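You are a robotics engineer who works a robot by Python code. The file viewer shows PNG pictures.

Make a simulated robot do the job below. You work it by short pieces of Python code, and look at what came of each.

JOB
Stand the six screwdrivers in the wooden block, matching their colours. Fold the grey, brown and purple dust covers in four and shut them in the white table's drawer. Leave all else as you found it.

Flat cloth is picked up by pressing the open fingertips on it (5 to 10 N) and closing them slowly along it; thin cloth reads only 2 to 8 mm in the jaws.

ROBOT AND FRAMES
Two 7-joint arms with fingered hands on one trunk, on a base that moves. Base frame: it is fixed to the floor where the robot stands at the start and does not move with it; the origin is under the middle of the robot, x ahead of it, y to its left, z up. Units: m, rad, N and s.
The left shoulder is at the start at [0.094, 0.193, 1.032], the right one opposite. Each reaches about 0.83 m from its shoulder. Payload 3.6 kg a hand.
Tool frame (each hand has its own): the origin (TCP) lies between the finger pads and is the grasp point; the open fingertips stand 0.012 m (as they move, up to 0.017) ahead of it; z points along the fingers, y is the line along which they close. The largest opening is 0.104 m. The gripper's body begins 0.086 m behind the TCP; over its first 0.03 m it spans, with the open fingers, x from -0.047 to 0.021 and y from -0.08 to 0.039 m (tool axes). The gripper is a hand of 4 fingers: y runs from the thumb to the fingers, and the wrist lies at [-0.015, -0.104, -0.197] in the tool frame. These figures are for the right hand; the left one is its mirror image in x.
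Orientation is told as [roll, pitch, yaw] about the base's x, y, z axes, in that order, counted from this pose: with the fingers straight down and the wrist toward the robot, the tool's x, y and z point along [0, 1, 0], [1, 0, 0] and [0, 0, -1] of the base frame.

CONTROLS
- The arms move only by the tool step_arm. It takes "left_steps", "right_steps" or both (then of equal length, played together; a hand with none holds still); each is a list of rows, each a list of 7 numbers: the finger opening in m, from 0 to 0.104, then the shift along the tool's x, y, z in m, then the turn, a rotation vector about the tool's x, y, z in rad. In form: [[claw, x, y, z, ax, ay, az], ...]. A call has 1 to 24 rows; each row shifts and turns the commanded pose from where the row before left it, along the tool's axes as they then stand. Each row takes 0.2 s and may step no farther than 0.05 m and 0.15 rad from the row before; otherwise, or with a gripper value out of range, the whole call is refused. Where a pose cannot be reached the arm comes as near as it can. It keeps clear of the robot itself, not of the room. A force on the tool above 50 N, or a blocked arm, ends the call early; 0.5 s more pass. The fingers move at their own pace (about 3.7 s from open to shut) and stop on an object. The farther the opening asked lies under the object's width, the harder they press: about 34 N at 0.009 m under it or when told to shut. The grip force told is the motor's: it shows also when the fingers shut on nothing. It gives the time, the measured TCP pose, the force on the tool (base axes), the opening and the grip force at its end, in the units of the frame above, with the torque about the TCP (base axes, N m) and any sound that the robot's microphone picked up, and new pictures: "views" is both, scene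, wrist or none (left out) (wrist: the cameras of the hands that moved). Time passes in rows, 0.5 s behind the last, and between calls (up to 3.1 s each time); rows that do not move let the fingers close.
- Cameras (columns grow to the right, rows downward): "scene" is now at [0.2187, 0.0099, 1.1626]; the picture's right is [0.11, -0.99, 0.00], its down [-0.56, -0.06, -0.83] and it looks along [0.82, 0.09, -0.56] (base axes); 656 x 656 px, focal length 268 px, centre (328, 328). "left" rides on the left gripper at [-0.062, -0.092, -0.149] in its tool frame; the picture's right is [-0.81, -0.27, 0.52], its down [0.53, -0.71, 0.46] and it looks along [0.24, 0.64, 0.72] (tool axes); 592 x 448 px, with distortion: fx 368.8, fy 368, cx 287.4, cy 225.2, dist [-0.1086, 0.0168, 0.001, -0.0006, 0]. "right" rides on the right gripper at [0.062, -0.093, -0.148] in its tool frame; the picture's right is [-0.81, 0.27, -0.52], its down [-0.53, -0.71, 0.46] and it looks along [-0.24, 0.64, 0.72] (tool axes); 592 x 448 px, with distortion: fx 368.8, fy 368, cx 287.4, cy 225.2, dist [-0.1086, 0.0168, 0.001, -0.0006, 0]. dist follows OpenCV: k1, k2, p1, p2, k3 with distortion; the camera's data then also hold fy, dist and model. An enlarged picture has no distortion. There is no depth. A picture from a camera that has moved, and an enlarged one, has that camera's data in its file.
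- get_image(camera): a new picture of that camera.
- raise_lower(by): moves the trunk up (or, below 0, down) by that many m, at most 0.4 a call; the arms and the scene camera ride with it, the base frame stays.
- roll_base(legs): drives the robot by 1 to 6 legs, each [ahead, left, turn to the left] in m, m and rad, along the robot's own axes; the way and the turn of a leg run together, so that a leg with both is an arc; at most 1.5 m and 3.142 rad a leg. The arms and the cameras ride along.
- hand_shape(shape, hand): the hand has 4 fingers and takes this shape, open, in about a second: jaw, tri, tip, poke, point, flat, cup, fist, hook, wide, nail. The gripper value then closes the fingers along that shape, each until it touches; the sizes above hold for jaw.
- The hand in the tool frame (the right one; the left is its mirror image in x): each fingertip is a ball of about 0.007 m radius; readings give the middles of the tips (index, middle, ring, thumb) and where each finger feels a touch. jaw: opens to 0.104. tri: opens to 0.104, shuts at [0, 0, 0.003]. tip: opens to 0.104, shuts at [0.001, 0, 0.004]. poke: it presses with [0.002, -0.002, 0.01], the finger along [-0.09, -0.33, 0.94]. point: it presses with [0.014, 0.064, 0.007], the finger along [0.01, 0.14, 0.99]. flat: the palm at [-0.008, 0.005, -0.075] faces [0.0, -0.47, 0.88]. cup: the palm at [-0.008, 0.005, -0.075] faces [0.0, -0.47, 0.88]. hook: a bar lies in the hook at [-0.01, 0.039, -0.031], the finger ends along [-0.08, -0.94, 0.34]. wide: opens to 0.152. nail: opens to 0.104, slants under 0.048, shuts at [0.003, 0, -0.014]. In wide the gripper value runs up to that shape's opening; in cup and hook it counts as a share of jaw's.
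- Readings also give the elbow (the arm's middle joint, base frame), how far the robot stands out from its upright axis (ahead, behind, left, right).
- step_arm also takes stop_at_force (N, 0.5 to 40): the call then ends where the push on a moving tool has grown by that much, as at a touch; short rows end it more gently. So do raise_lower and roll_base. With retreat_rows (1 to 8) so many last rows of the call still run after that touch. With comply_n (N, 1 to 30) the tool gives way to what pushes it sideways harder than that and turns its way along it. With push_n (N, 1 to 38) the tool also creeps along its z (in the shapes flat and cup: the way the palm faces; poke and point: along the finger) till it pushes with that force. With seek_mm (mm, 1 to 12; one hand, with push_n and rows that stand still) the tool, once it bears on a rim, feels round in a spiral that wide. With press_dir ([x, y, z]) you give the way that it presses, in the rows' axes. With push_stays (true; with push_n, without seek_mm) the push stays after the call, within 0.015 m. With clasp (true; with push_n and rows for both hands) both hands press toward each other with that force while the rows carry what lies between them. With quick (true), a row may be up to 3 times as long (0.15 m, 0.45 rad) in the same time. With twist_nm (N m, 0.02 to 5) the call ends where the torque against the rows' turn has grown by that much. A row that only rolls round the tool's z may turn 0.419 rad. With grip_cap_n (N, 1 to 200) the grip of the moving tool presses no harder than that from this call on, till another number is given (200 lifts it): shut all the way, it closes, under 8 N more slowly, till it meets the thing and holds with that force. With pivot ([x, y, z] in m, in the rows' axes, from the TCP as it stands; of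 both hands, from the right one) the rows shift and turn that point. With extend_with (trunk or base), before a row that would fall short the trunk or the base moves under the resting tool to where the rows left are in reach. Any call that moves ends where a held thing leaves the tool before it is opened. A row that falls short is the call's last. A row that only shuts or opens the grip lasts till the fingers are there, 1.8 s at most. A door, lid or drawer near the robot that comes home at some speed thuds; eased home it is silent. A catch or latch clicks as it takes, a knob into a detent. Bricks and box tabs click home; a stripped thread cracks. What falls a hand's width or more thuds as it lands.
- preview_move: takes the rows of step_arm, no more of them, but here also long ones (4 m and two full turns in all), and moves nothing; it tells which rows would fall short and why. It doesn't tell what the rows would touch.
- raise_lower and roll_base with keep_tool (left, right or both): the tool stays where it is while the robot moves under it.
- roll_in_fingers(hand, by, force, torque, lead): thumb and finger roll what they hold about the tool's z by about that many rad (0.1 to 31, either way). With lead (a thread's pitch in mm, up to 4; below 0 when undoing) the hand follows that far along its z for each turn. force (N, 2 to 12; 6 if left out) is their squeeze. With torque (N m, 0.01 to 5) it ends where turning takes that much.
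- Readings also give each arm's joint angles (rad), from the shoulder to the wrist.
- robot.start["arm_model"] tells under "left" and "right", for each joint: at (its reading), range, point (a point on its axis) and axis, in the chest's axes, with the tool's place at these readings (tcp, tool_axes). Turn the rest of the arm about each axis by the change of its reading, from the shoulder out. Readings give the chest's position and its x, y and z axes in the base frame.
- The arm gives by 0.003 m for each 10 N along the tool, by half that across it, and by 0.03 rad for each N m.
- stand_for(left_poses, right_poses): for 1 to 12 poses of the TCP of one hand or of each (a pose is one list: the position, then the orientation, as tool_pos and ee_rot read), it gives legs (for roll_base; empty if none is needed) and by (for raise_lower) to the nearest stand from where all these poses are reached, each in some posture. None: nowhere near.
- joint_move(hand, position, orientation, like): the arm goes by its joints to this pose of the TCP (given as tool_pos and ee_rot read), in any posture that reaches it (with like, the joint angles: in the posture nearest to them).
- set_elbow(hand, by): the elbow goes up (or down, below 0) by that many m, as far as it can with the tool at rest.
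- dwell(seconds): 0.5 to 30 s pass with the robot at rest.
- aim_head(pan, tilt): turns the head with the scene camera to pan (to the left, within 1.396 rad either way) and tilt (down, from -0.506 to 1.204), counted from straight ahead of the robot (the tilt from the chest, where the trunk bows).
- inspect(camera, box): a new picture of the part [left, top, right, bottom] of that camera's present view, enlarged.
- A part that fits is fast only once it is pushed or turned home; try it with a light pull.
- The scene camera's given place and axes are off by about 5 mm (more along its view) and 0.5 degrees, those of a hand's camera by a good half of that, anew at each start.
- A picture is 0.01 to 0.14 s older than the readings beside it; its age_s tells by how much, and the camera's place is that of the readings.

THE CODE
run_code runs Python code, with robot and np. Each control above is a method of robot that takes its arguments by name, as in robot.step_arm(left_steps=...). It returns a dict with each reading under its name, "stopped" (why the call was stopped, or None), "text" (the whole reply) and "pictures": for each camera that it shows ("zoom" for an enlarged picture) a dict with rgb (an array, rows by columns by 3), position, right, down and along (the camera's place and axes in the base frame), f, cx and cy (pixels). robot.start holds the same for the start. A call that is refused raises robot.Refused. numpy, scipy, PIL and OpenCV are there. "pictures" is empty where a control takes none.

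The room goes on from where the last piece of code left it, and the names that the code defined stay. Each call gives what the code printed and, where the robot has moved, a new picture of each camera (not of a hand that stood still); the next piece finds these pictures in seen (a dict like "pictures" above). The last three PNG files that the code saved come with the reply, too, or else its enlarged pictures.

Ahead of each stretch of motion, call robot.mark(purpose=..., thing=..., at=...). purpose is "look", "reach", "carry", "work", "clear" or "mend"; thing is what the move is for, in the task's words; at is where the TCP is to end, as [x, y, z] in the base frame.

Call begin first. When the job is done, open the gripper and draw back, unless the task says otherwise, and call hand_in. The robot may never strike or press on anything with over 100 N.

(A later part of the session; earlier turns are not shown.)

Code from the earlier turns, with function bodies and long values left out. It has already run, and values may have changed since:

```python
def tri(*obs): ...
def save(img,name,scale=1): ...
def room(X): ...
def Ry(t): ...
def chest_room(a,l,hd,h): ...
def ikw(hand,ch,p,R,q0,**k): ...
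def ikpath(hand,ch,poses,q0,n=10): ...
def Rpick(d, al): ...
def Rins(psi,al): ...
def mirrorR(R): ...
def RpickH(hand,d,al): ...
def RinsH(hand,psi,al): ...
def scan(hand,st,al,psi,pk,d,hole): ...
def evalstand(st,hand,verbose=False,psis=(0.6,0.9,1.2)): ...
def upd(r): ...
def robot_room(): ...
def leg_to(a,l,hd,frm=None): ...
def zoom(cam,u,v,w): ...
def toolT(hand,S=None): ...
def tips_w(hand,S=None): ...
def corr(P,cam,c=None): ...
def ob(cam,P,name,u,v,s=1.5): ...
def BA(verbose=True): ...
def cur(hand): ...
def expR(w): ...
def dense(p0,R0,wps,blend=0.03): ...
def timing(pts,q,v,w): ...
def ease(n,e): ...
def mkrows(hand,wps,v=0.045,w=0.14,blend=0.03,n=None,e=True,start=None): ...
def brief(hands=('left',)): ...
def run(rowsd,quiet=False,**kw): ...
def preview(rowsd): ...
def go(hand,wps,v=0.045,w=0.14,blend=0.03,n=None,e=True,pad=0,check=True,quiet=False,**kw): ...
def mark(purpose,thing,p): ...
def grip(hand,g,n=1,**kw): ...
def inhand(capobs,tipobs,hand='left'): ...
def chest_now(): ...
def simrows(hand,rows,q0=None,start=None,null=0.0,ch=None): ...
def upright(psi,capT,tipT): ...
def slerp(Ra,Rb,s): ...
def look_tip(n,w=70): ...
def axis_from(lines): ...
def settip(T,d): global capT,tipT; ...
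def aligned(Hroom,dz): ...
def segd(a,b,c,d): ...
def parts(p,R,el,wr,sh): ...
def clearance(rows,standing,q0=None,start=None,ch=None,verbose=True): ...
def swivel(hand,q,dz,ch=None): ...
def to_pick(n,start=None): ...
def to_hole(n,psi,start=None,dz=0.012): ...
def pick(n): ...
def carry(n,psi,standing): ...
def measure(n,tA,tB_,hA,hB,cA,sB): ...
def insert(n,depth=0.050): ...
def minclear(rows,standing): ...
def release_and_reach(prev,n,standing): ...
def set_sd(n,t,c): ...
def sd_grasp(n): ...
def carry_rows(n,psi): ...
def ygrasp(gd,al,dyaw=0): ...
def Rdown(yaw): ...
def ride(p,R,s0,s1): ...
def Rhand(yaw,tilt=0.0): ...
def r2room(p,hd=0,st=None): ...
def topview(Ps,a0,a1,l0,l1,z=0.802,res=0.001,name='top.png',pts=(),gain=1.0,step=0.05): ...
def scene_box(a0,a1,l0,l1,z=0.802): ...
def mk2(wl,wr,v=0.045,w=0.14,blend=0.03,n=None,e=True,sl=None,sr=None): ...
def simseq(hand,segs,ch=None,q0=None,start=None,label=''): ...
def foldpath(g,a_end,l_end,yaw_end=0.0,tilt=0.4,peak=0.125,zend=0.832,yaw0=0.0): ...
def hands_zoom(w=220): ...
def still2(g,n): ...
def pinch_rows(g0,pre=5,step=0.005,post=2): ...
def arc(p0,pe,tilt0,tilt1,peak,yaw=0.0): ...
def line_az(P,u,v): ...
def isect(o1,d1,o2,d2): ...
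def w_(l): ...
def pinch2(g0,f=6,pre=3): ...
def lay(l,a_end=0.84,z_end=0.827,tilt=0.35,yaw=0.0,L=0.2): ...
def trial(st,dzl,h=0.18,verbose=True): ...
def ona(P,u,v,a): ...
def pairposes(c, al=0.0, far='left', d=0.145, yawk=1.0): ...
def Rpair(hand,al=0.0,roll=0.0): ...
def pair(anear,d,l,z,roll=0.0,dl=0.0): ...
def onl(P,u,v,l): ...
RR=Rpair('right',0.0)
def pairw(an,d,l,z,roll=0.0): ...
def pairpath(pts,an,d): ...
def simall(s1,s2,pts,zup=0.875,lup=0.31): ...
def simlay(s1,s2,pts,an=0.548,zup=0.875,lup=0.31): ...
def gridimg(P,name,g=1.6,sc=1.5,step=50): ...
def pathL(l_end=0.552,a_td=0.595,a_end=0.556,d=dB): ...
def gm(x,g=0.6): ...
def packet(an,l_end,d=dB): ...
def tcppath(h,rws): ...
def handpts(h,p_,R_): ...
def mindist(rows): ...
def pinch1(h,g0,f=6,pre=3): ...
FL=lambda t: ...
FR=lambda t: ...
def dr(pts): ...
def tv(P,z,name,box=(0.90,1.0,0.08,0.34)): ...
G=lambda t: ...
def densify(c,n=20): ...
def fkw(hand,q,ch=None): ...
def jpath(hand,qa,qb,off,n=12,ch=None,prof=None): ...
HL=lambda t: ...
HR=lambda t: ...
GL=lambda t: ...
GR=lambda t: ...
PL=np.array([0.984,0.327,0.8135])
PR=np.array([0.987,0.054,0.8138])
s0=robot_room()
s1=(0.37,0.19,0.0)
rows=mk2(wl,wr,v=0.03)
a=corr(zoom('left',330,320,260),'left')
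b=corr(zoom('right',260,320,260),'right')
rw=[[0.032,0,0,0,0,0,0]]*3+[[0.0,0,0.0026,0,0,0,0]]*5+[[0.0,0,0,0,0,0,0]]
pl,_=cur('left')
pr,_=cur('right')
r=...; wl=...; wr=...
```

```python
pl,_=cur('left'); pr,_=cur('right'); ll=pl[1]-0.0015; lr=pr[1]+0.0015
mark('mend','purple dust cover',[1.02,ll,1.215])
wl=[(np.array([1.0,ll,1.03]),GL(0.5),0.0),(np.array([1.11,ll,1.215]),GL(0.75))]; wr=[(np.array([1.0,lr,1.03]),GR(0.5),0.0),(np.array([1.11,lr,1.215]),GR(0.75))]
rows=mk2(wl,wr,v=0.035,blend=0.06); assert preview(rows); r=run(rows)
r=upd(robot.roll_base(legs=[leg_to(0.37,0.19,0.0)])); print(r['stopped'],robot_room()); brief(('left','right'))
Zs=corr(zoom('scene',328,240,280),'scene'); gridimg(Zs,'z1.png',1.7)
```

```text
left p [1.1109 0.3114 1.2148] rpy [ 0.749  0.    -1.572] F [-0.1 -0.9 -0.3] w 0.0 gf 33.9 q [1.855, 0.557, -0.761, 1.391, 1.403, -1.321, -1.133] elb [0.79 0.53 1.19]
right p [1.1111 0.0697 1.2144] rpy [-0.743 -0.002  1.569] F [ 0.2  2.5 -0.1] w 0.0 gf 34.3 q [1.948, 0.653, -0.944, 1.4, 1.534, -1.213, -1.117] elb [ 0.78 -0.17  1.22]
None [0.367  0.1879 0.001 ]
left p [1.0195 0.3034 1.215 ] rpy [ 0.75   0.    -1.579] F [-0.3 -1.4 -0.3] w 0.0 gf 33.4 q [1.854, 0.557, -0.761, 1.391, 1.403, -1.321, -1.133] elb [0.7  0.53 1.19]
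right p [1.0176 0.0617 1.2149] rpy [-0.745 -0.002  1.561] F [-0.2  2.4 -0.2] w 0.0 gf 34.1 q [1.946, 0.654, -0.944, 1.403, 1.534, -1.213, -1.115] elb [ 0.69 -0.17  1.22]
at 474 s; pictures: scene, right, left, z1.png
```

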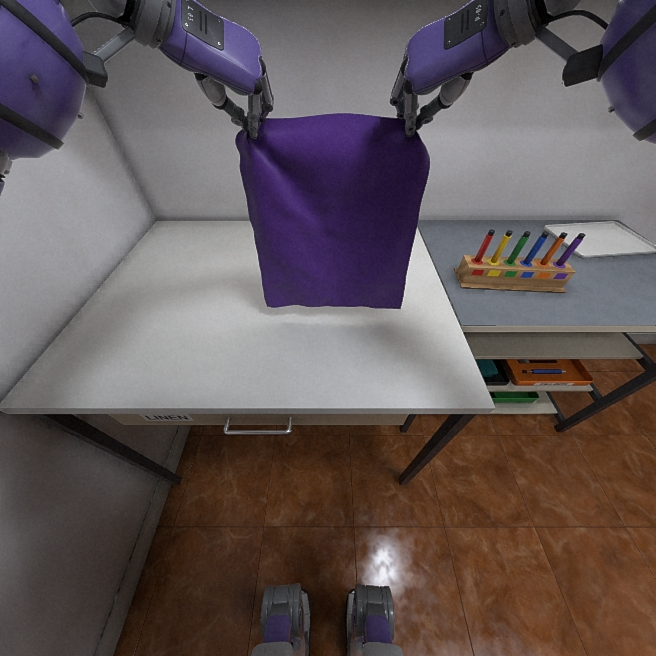

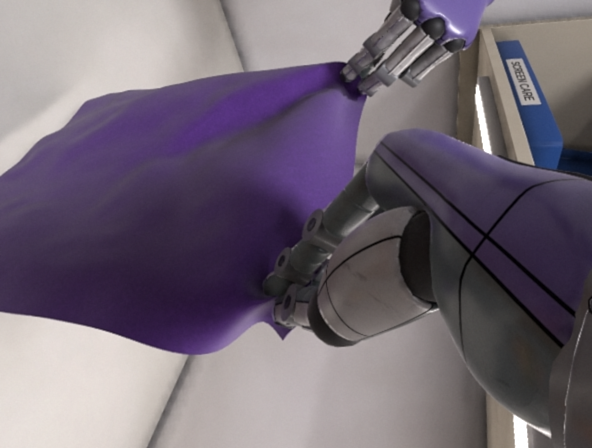

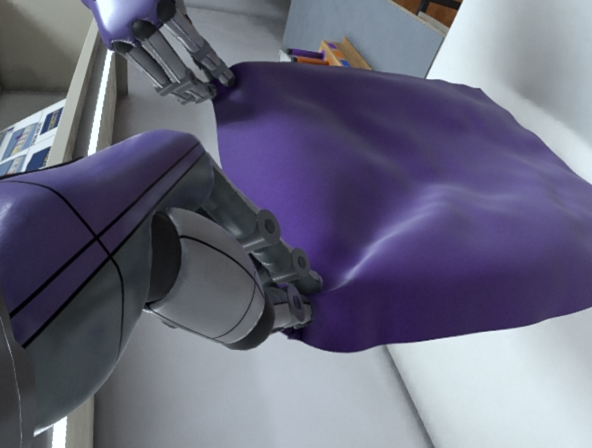

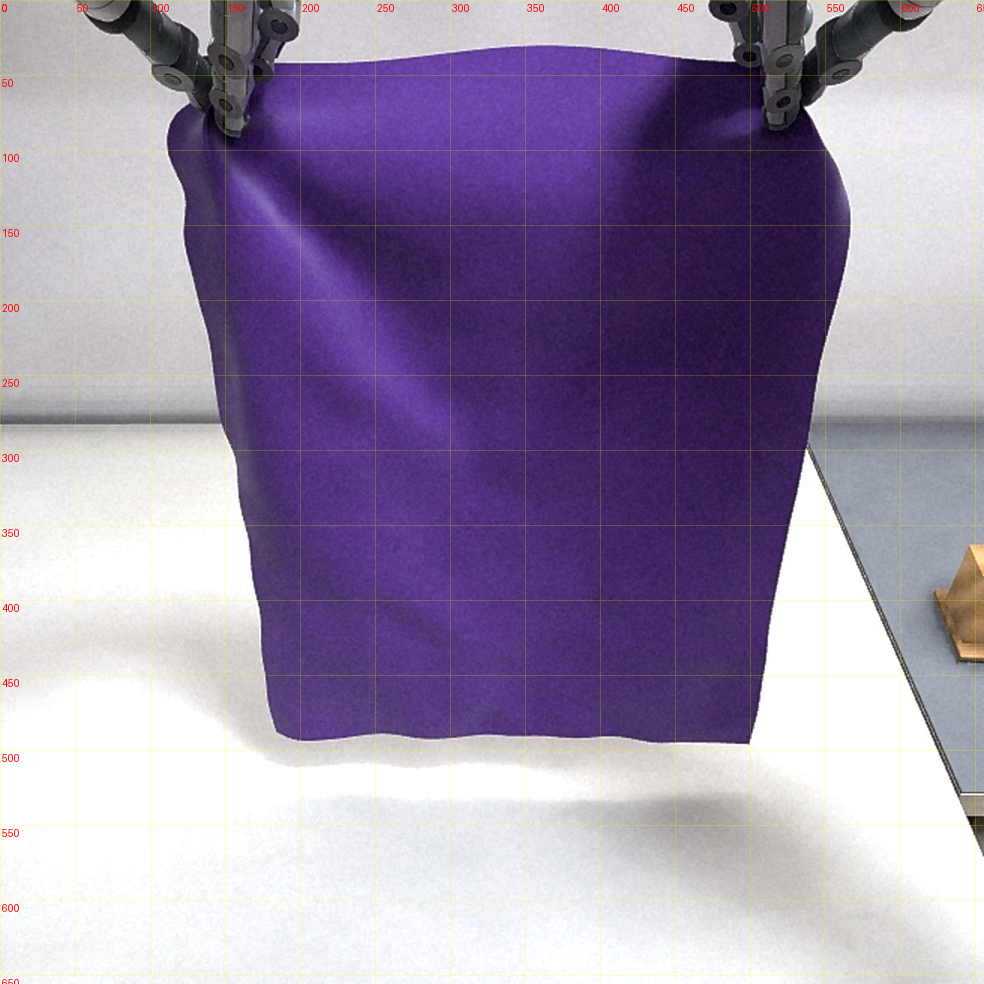

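```python
print([ona(Zs,u,v,1.01).round(3) for u,v in [(185,488),(350,490),(499,495)]])
pl,_=cur('left'); pr,_=cur('right'); ll=0.3125; lr=0.0735
P=[(1.035,1.185,0.75),(1.0,1.16,0.7),(0.958,1.127,0.65),(0.772,0.948,0.35)]
wl=[(np.array([a,ll,z]),GL(t),0.0) for a,z,t in P]; wr=[(np.array([a,lr,z]),GR(t),0.0) for a,z,t in P]
mark('mend','purple dust cover',wl[-1][0])
rows=mk2(wl,wr,v=0.028); simseq('left',[wl]); assert preview(rows); r=run(rows)
S,Z=scene_box(0.74,1.05,0.0,0.40)
topview([S,Z],0.72,1.08,-0.05,0.45,z=0.804,res=0.0005,name='top.png',gain=1.5)
```

```text
[array([1.01 , 0.344, 0.839]), array([1.01 , 0.166, 0.836]), array([1.01 , 0.003, 0.828])]
 left [0.77 0.31 0.95] [ 1.09  1.07 -0.8   2.28  1.32 -1.05 -0.68] m 0.23 e 0.000 elb [0.55 0.64 1.09] l[0.53 0.64] zmin 1.09 wr [0.72 0.42 1.14]
left p [0.7716 0.312  0.9471] rpy [ 0.347  0.002 -1.569] F [-0.2 -0.1 -0.2] w 0.0 gf 34.2 q [1.091, 1.065, -0.805, 2.283, 1.318, -1.056, -0.679] elb [0.55 0.64 1.09]
right p [0.7722 0.0741 0.9477] rpy [-0.349  0.002  1.568] F [-0.2  1.   0. ] w 0.0 gf 33.6 q [1.342, 1.117, -1.103, 2.286, 1.321, -0.929, -0.607] elb [ 0.56 -0.27  1.12]
at 478 s; pictures: scene, right, left, top.png
```

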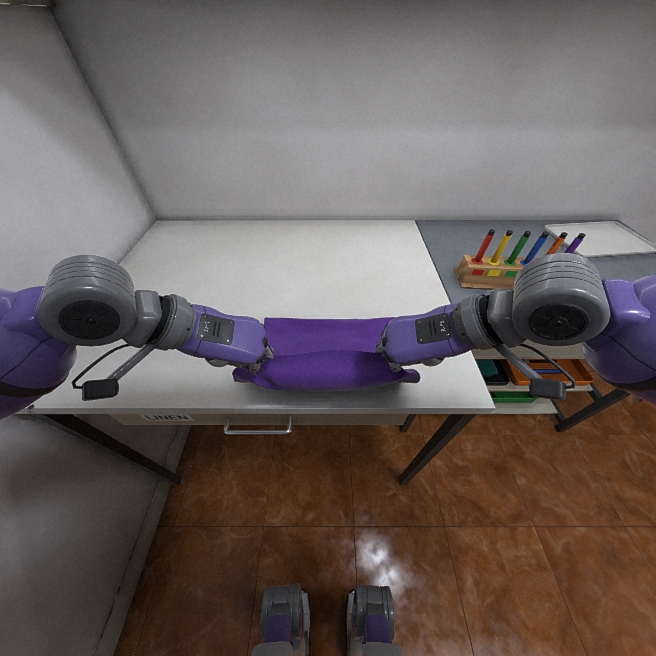

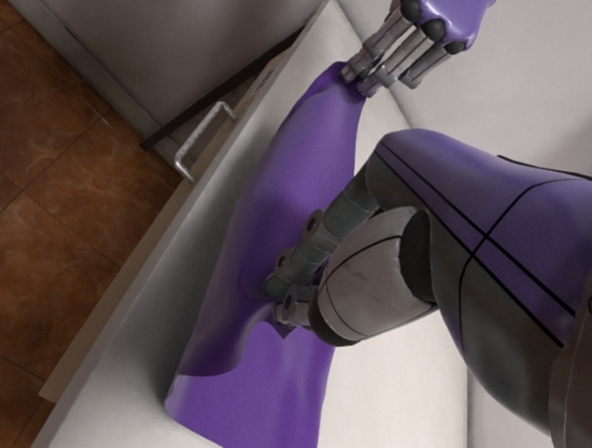

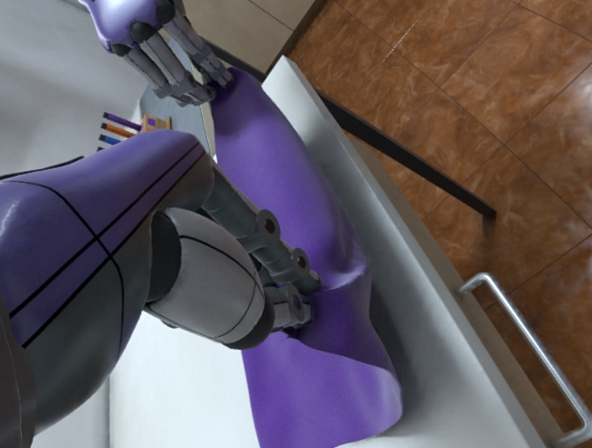

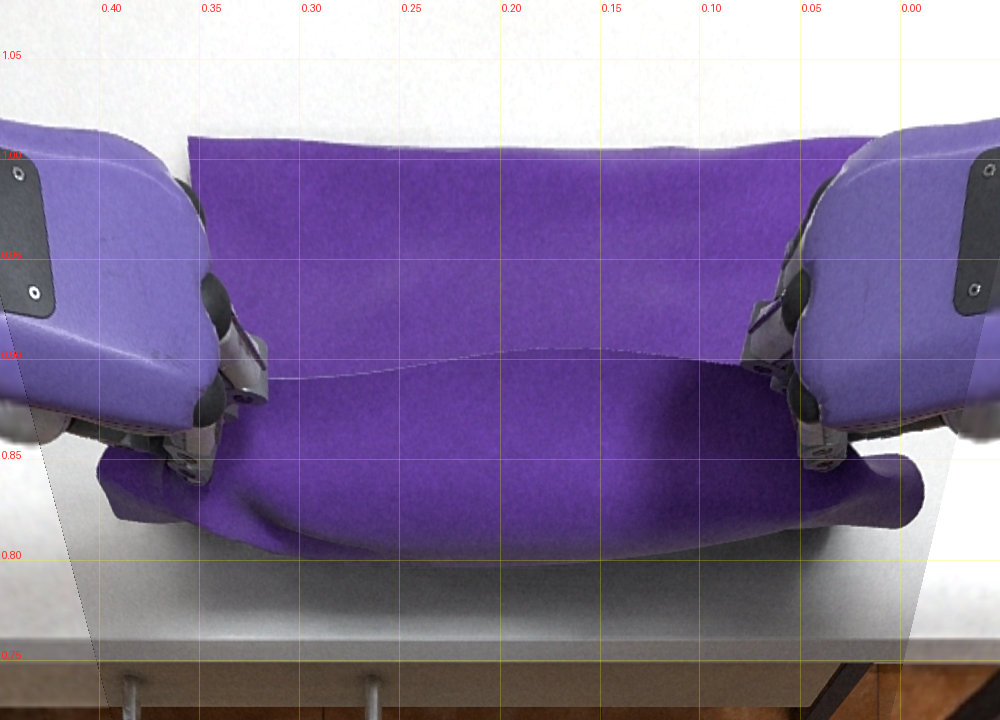

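```python
P=[(0.85,0.95,0.3),(0.927,0.915,0.22),(0.972,0.858,0.15),(0.984,0.823,0.1)]
wl=[(np.array([a,0.305,z]),GL(t),0.0) for a,z,t in P]; wr=[(np.array([a+0.005,0.064,z]),GR(t),0.0) for a,z,t in P]
mark('mend','purple dust cover',wl[-1][0])
rows=mk2(wl,wr,v=0.028); simseq('right',[wr]); assert preview(rows); r=run(rows)
S,Z=scene_box(0.74,1.05,0.0,0.40)
topview([S,Z],0.74,1.08,-0.05,0.45,z=0.805,res=0.0005,name='top.png',gain=1.5)
hands_zoom(300)
```

```text
right [0.99 0.06 0.82] [ 1.54  0.32 -1.11  0.59  1.74 -1.21 -1.57] m 0.33 e 0.000 elb [ 0.71 -0.08  1.09] l[-0.26 -0.08] zmin 1.09 wr [ 0.98 -0.04  1.02]
left p [0.9847 0.3043 0.8242] rpy [ 0.101 -0.004 -1.576] F [ 0.  -0.9  0.1] w 0.0 gf 34.2 q [1.466, 0.298, -0.885, 0.663, 1.517, -1.265, -1.52] elb [0.7  0.45 1.07]
right p [0.9897 0.0644 0.823 ] rpy [-0.108 -0.004  1.576] F [-0.4  2.4  1. ] w 0.0 gf 34.2 q [1.532, 0.316, -1.077, 0.593, 1.71, -1.211, -1.58] elb [ 0.7  -0.08  1.09]
at 481 s; pictures: scene, right, left, top.png, hands.png
```

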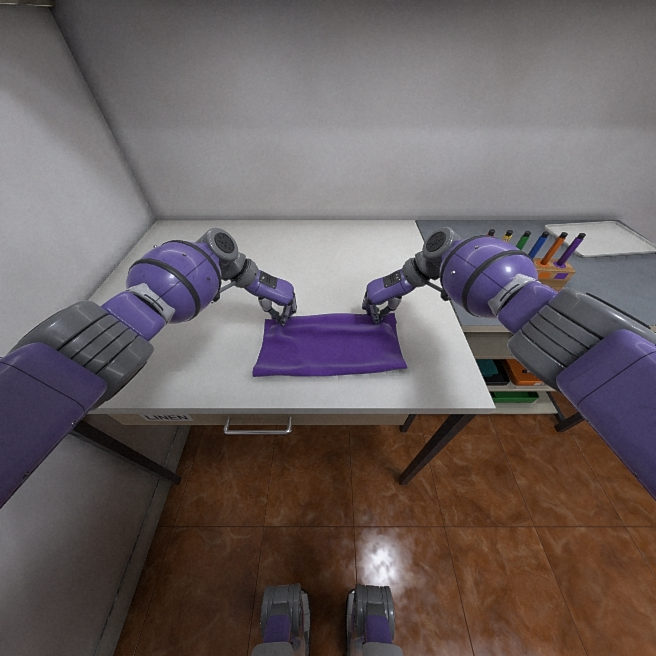

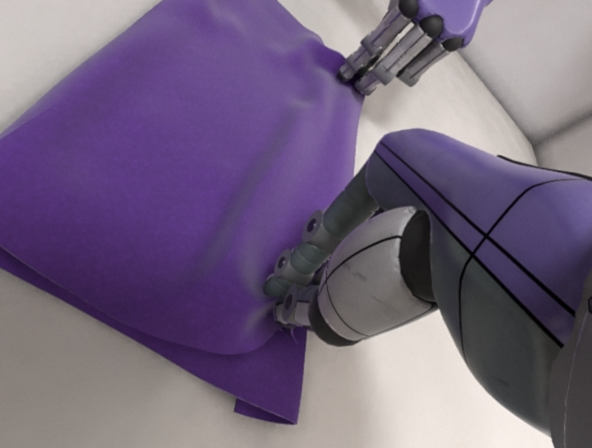

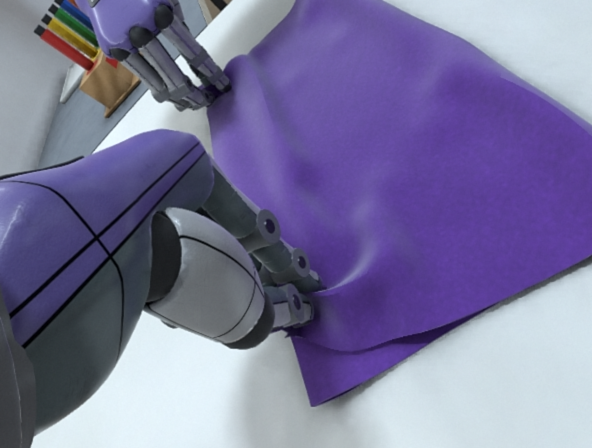

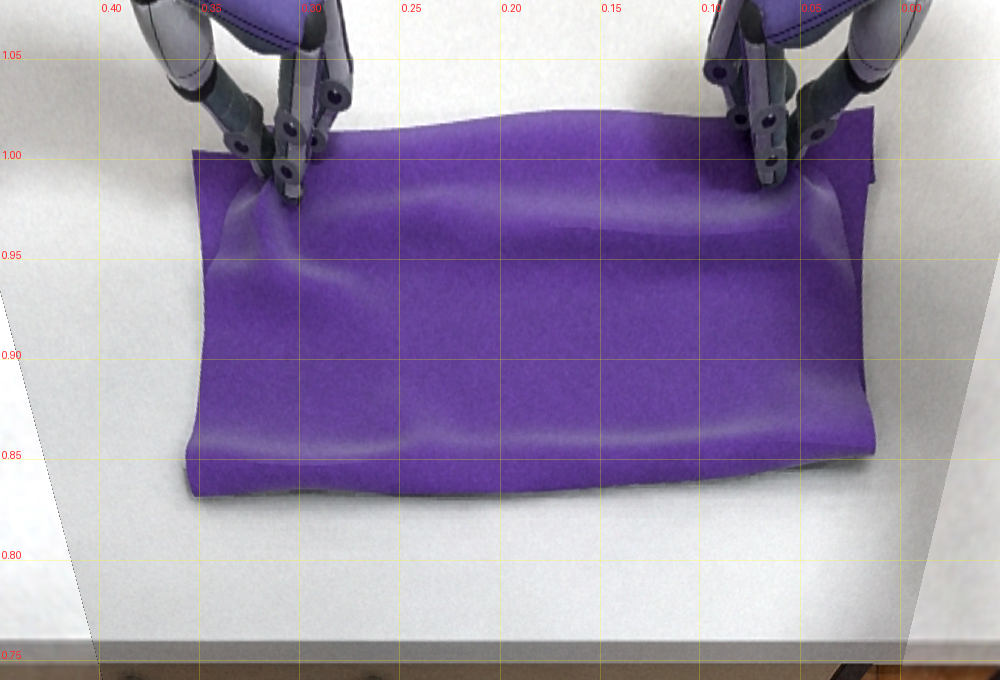

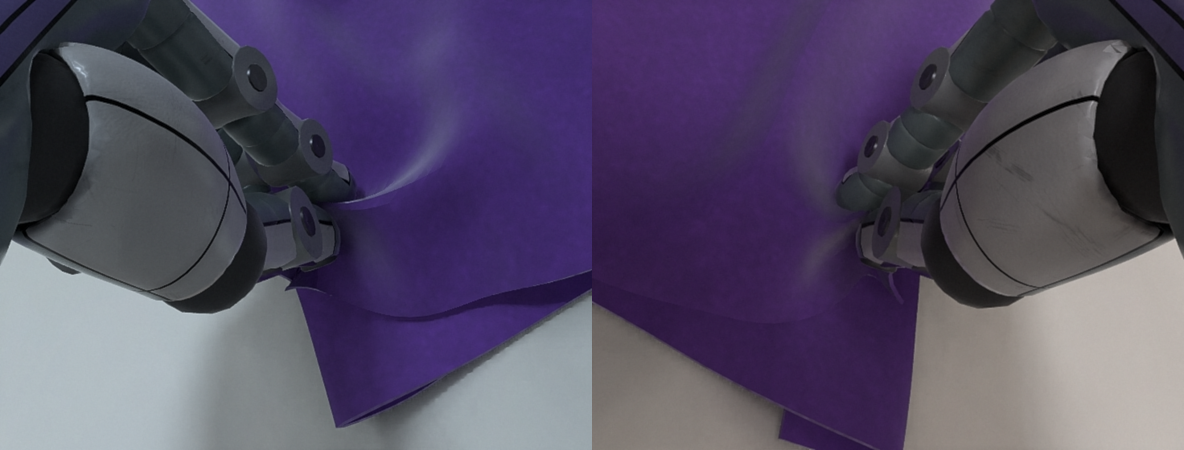

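```python
ll,lr=0.308,0.069
mark('mend','purple dust cover',[1.08,ll,1.235])
wl=[(np.array([0.97,ll,0.97]),GL(0.4),0.0),(np.array([1.03,ll,1.14]),GL(0.7)),(np.array([1.08,ll,1.235]),GL(0.8))]
wr=[(np.array([0.972,lr,0.97]),GR(0.4),0.0),(np.array([1.03,lr,1.14]),GR(0.7)),(np.array([1.08,lr,1.235]),GR(0.8))]
rows=mk2(wl,wr,v=0.035,blend=0.06); assert preview(rows); r=run(rows)
```

```text
left p [1.08   0.3075 1.2353] rpy [ 0.803  0.002 -1.565] F [-0.6 -0.8 -0.7] w 0.0 gf 34.5 q [1.96, 0.414, -0.761, 1.033, 1.377, -1.278, -1.353] elb [0.72 0.49 1.22]
right p [1.0825 0.0695 1.2341] rpy [-0.794  0.005  1.569] F [-0.   1.9 -0.2] w 0.0 gf 33.8 q [2.039, 0.457, -0.951, 0.998, 1.538, -1.196, -1.363] elb [ 0.71 -0.12  1.24]
at 484 s; pictures: scene, right, left
```

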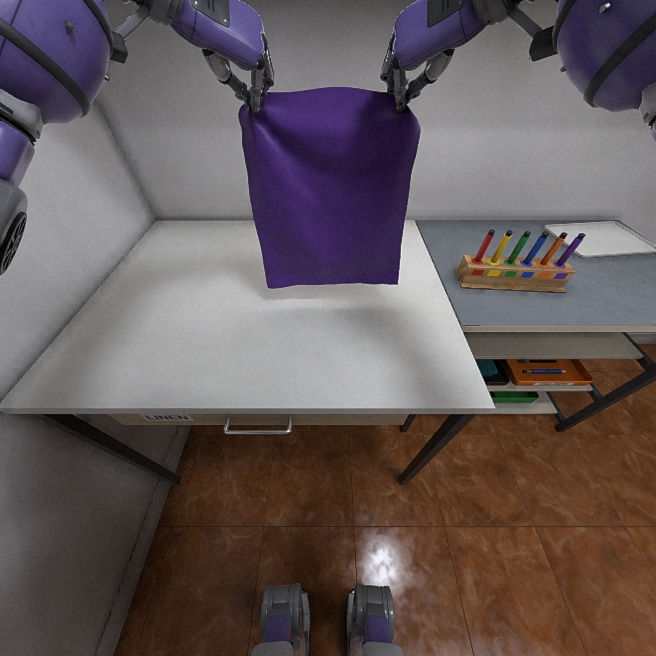

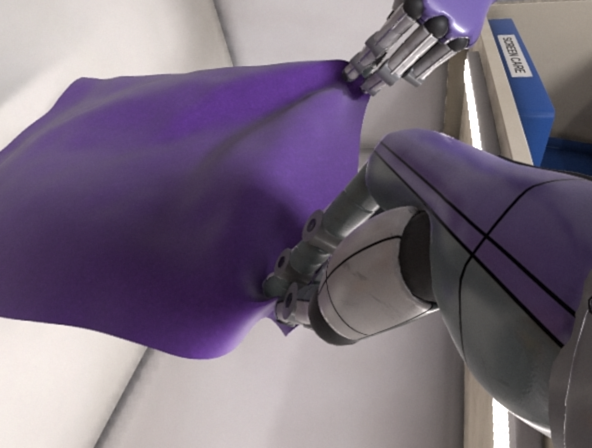

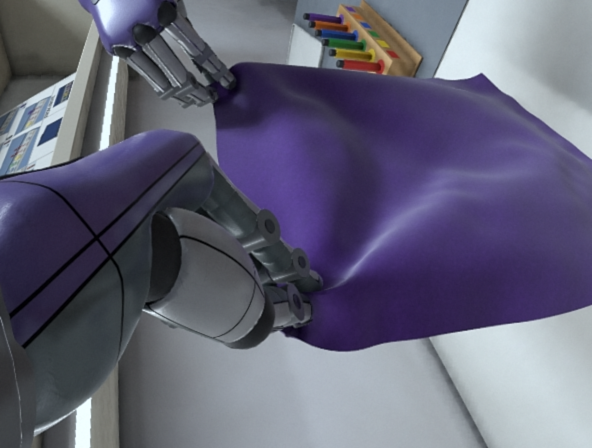

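```python
Zs=corr(zoom('scene',330,270,200),'scene'); gridimg(Zs,'z1.png',1.7)
Lc=corr(robot.get_image(camera='left')['pictures']['left'],'left'); Rc=corr(robot.get_image(camera='right')['pictures']['right'],'right')
gridimg(Lc,'z2.png',1.3,1.5); gridimg(Rc,'z3.png',1.3,1.5)
```

```text
at 487 s; pictures: z1.png, z2.png, z3.png
```

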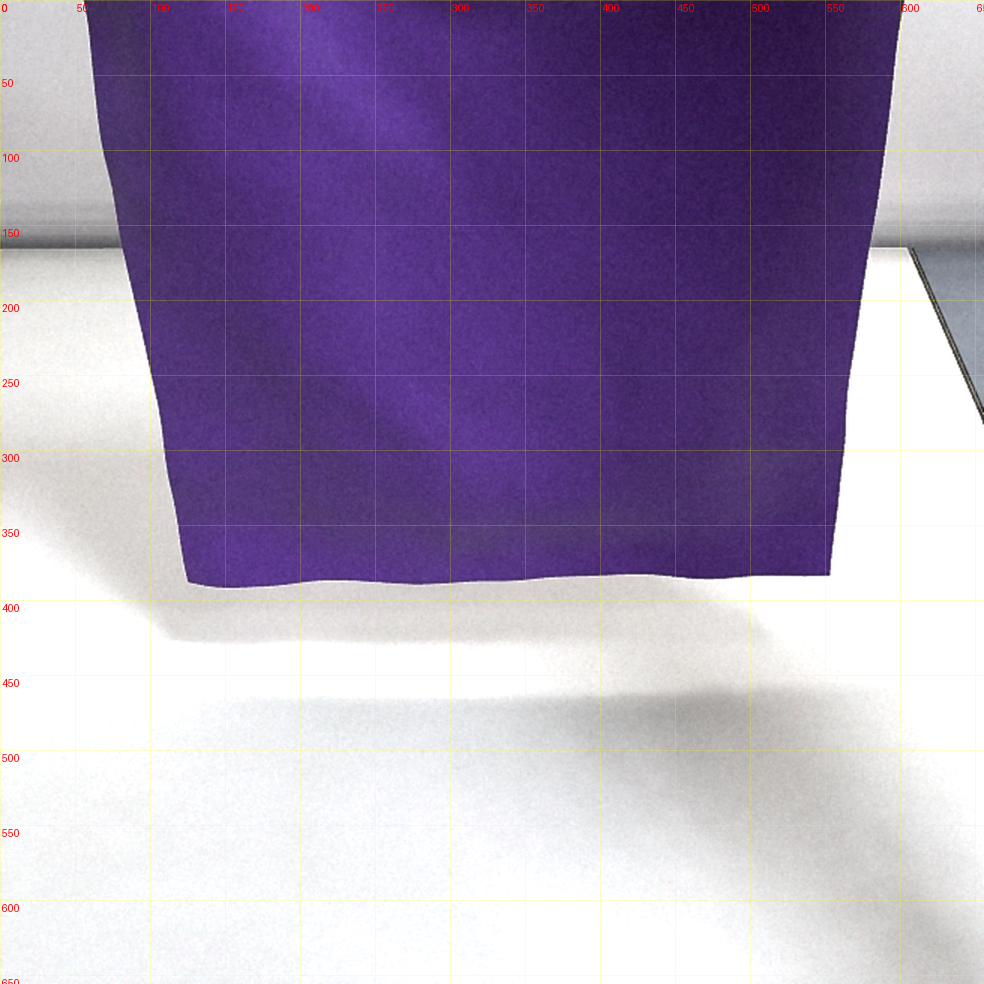

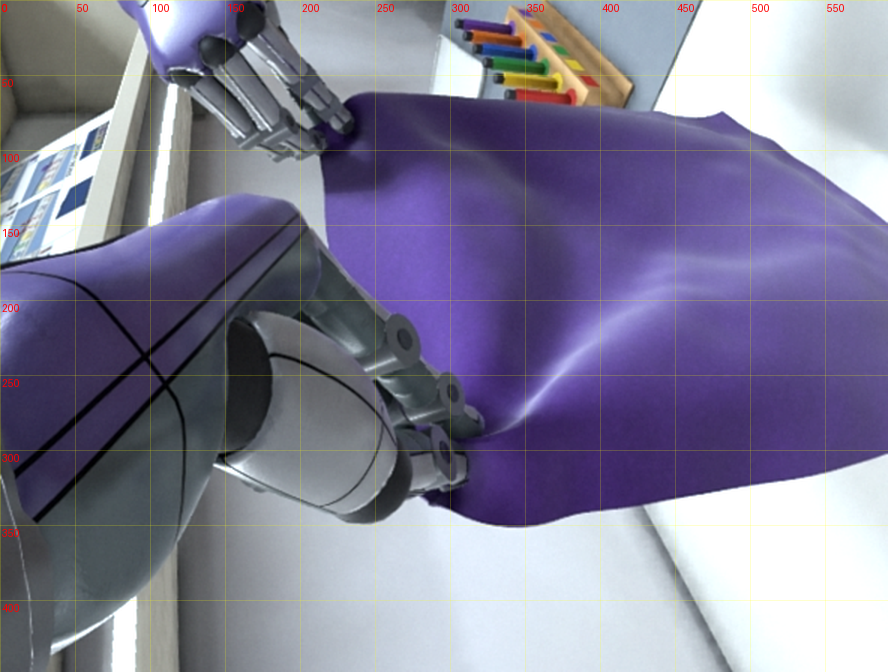

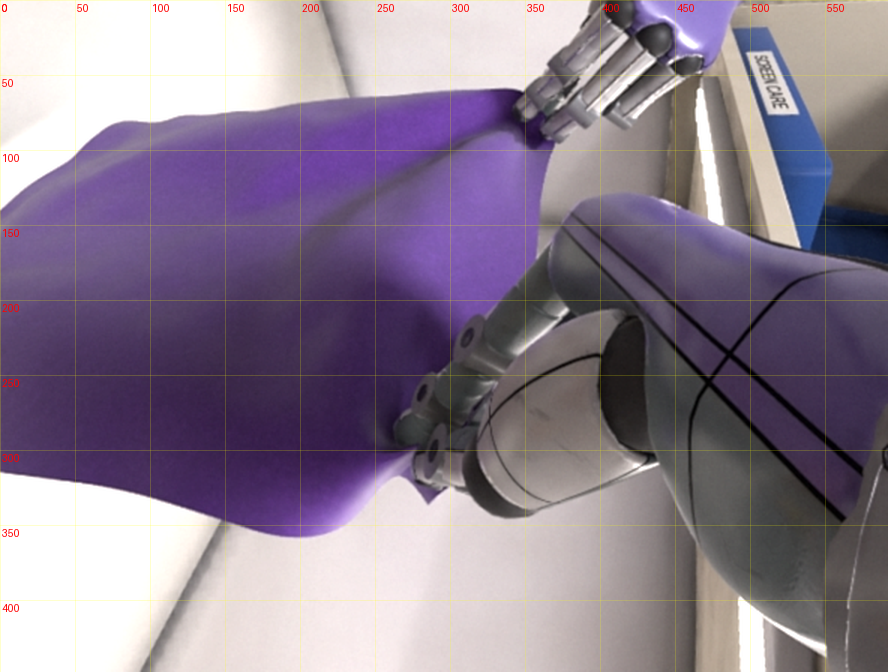

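```python
X,e=tri((Zs,553,383),(Lc,481,74)); print(room(X).round(3),e)
X,e=tri((Zs,128,388),(Rc,78,82)); print(room(X).round(3),e)
```

```text
[1.073 0.003 0.857] [0.0019, 0.0019]
[1.065 0.343 0.857] [0.001, 0.001]
at 487 s; pictures: none, as the robot has not moved
```

```python
ll,lr=0.309,0.070
P=[(1.075,1.195,0.78),(1.02,1.171,0.72),(0.962,1.142,0.66),(0.90,1.083,0.55),(0.768,0.945,0.35)]
wl=[(np.array([a,ll,z]),GL(t),0.0) for a,z,t in P]; wr=[(np.array([a,lr,z]),GR(t),0.0) for a,z,t in P]
mark('mend','purple dust cover',wl[-1][0])
rows=mk2(wl,wr,v=0.026,blend=0.015); assert preview(rows); r=run(rows)
S,Z=scene_box(0.74,1.05,0.0,0.40)
topview([S,Z],0.72,1.08,-0.05,0.45,z=0.804,res=0.0005,name='top.png',gain=1.5)
save(gm(zoom('scene',330,325,140)['rgb'][150:450],0.7),'z1.png',2)
```

```text
left p [0.767  0.3101 0.9451] rpy [ 0.349 -0.002 -1.571] F [-0.4 -1.  -0.2] w 0.0 gf 34.1 q [1.098, 1.079, -0.833, 2.3, 1.306, -1.031, -0.665] elb [0.55 0.65 1.09]
right p [0.7676 0.0703 0.9456] rpy [-0.347 -0.002  1.571] F [-0.1  2.1  0.3] w 0.0 gf 34.0 q [1.347, 1.143, -1.124, 2.297, 1.332, -0.904, -0.62] elb [ 0.56 -0.28  1.13]
at 492 s; pictures: scene, right, left, top.png, z1.png
```

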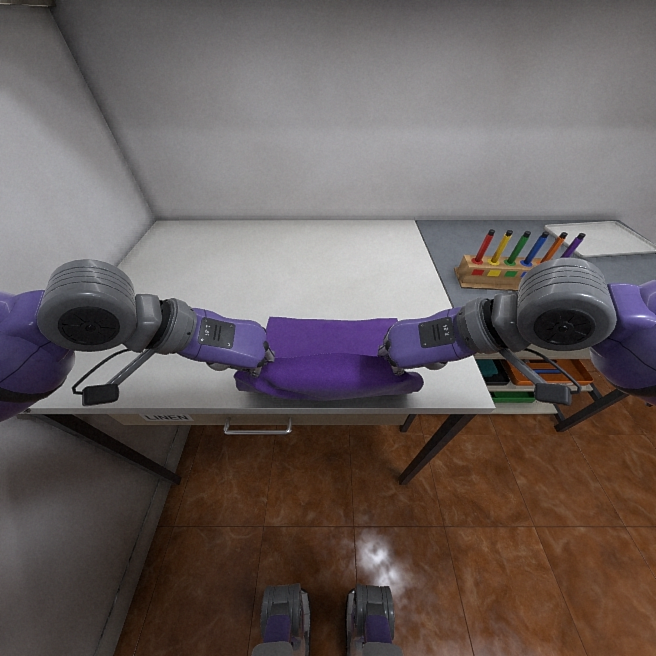

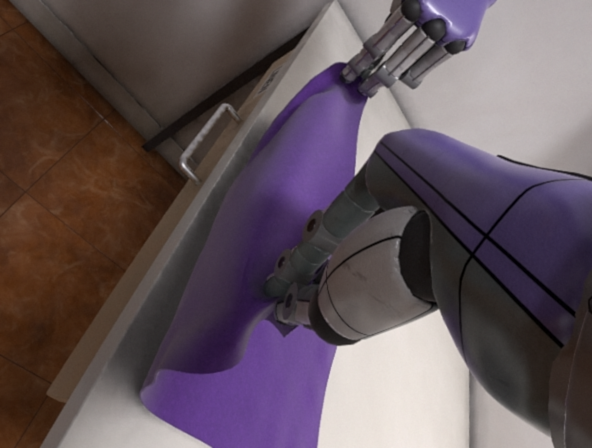

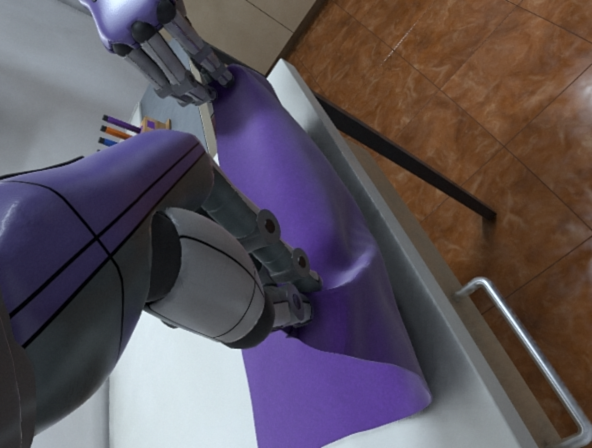

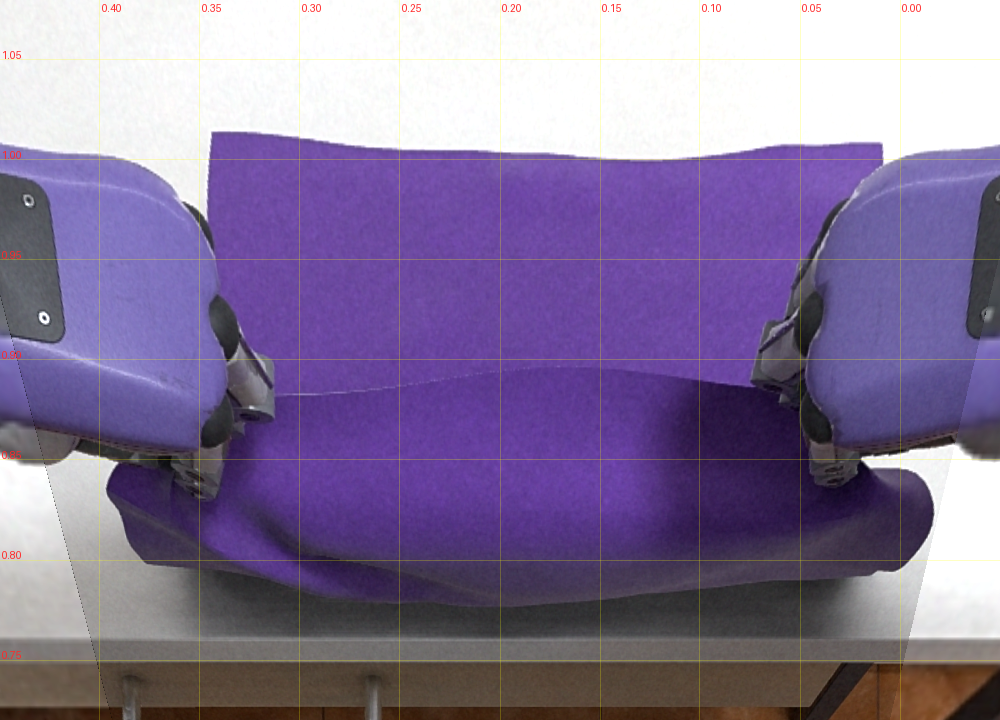

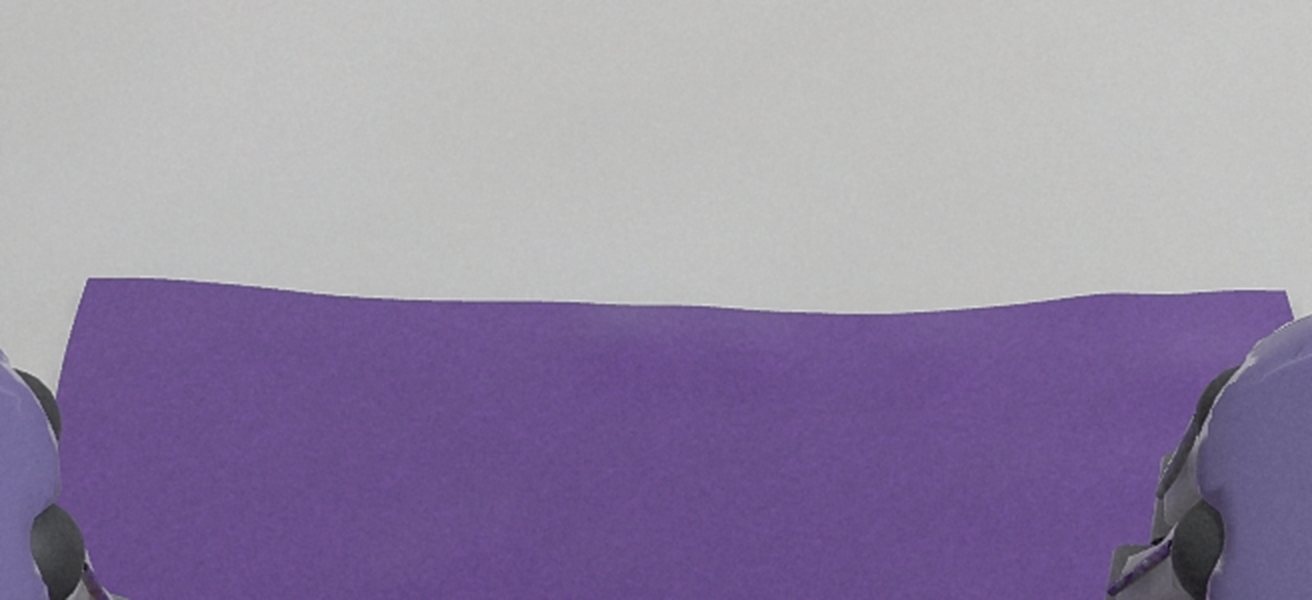

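```python
P=[(0.845,0.948,0.3),(0.922,0.913,0.22),(0.967,0.857,0.15),(0.979,0.823,0.1)]
wl=[(np.array([a,0.296,z]),GL(t),0.0) for a,z,t in P]; wr=[(np.array([a+0.002,0.057,z]),GR(t),0.0) for a,z,t in P]
mark('mend','purple dust cover',wl[-1][0])
rows=mk2(wl,wr,v=0.028); assert preview(rows); r=run(rows)
S,Z=scene_box(0.74,1.05,0.0,0.40)
topview([S,Z],0.74,1.08,-0.05,0.45,z=0.805,res=0.0005,name='top.png',gain=1.5)
hands_zoom(380)
```

```text
left p [0.9794 0.2956 0.8237] rpy [ 0.103  0.005 -1.578] F [-0.2 -0.3  0.1] w 0.0 gf 33.8 q [1.449, 0.316, -0.913, 0.742, 1.513, -1.246, -1.463] elb [0.69 0.46 1.07]
right p [0.9807 0.0577 0.8233] rpy [-0.103  0.003  1.571] F [0.  1.3 0.8] w 0.0 gf 34.0 q [1.52, 0.384, -1.129, 0.709, 1.742, -1.189, -1.522] elb [ 0.7  -0.1   1.08]
at 495 s; pictures: scene, right, left, top.png, hands.png
```

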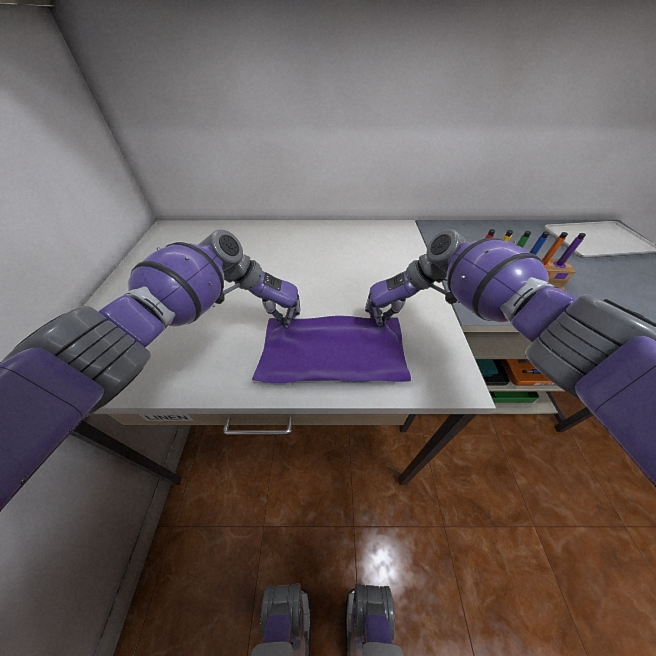

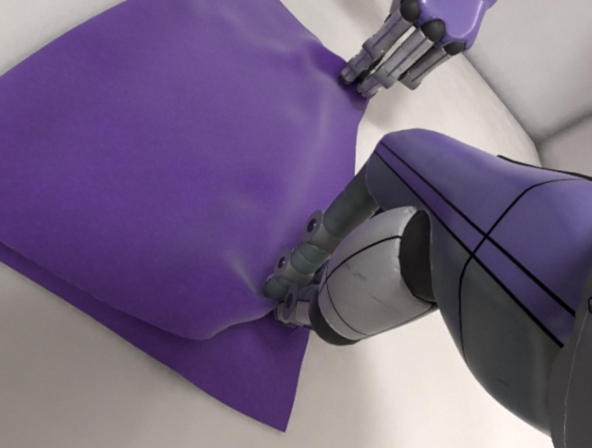

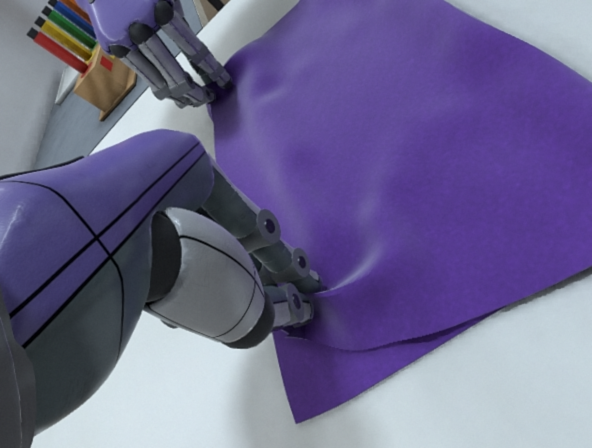

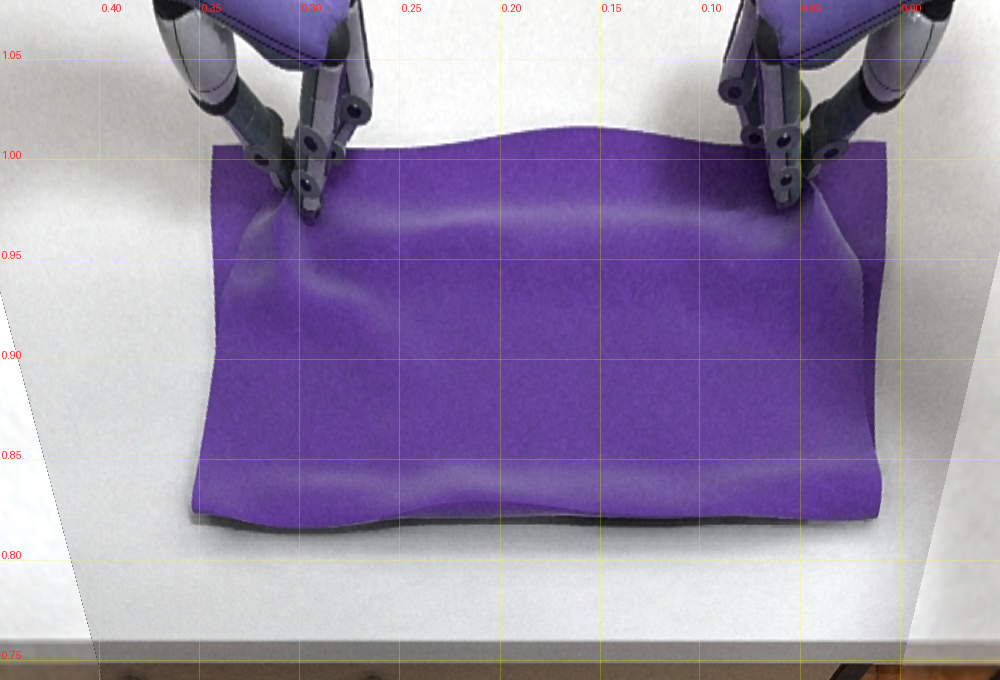

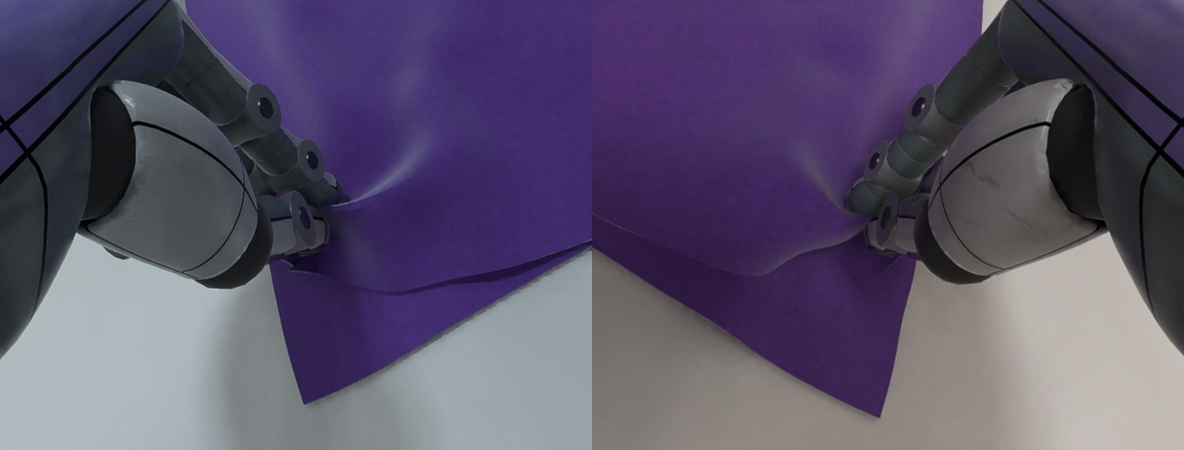

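```python
mark('clear','purple dust cover',[0.90,0.375,0.89])
rw=[[0.04,0,-0.0024,0,0,0,0]]*6+[[0.04,0,0,0,0,0,0]]
run({'left':rw,'right':rw},quiet=True)
pl,Rl_=cur('left'); pr,Rr_=cur('right')
wl=[(pl+[0,0.003,0.04],Rl_,0.04),(np.array([0.95,0.345,0.89]),Ry(-0.15)@Rhand(-1.1),0.023),(np.array([0.905,0.378,0.89]),Ry(-0.3)@Rhand(-0.5))]
wr=[(pr+[0,-0.003,0.04],Rr_,0.04),(np.array([0.93,0.03,0.89]),GR(0.03)),(np.array([0.85,0.03,0.89]),RR)]
rows=mk2(wl,wr,v=0.035); assert preview(rows); r=run(rows)
S,Z=scene_box(0.74,1.05,0.0,0.40)
topview([S,Z],0.74,1.08,-0.05,0.45,z=0.805,res=0.0005,name='top.png',gain=1.5)
```

```text
left p [0.9049 0.3777 0.891 ] rpy [ 0.14  -0.267 -0.515] F [-0.   0.3  0. ] w 0.0226 gf 0.0 q [0.878, 0.915, -0.689, 1.976, 0.593, -0.833, 0.328] elb [0.54 0.62 1.04]
right p [0.8499 0.0294 0.8906] rpy [-0.002 -0.002  1.568] F [0.1 0.6 0.5] w 0.041 gf 0.1 q [1.414, 0.871, -1.127, 1.592, 1.756, -1.19, -1.038] elb [ 0.62 -0.23  1.1 ]
at 499 s; pictures: scene, right, left, top.png
```

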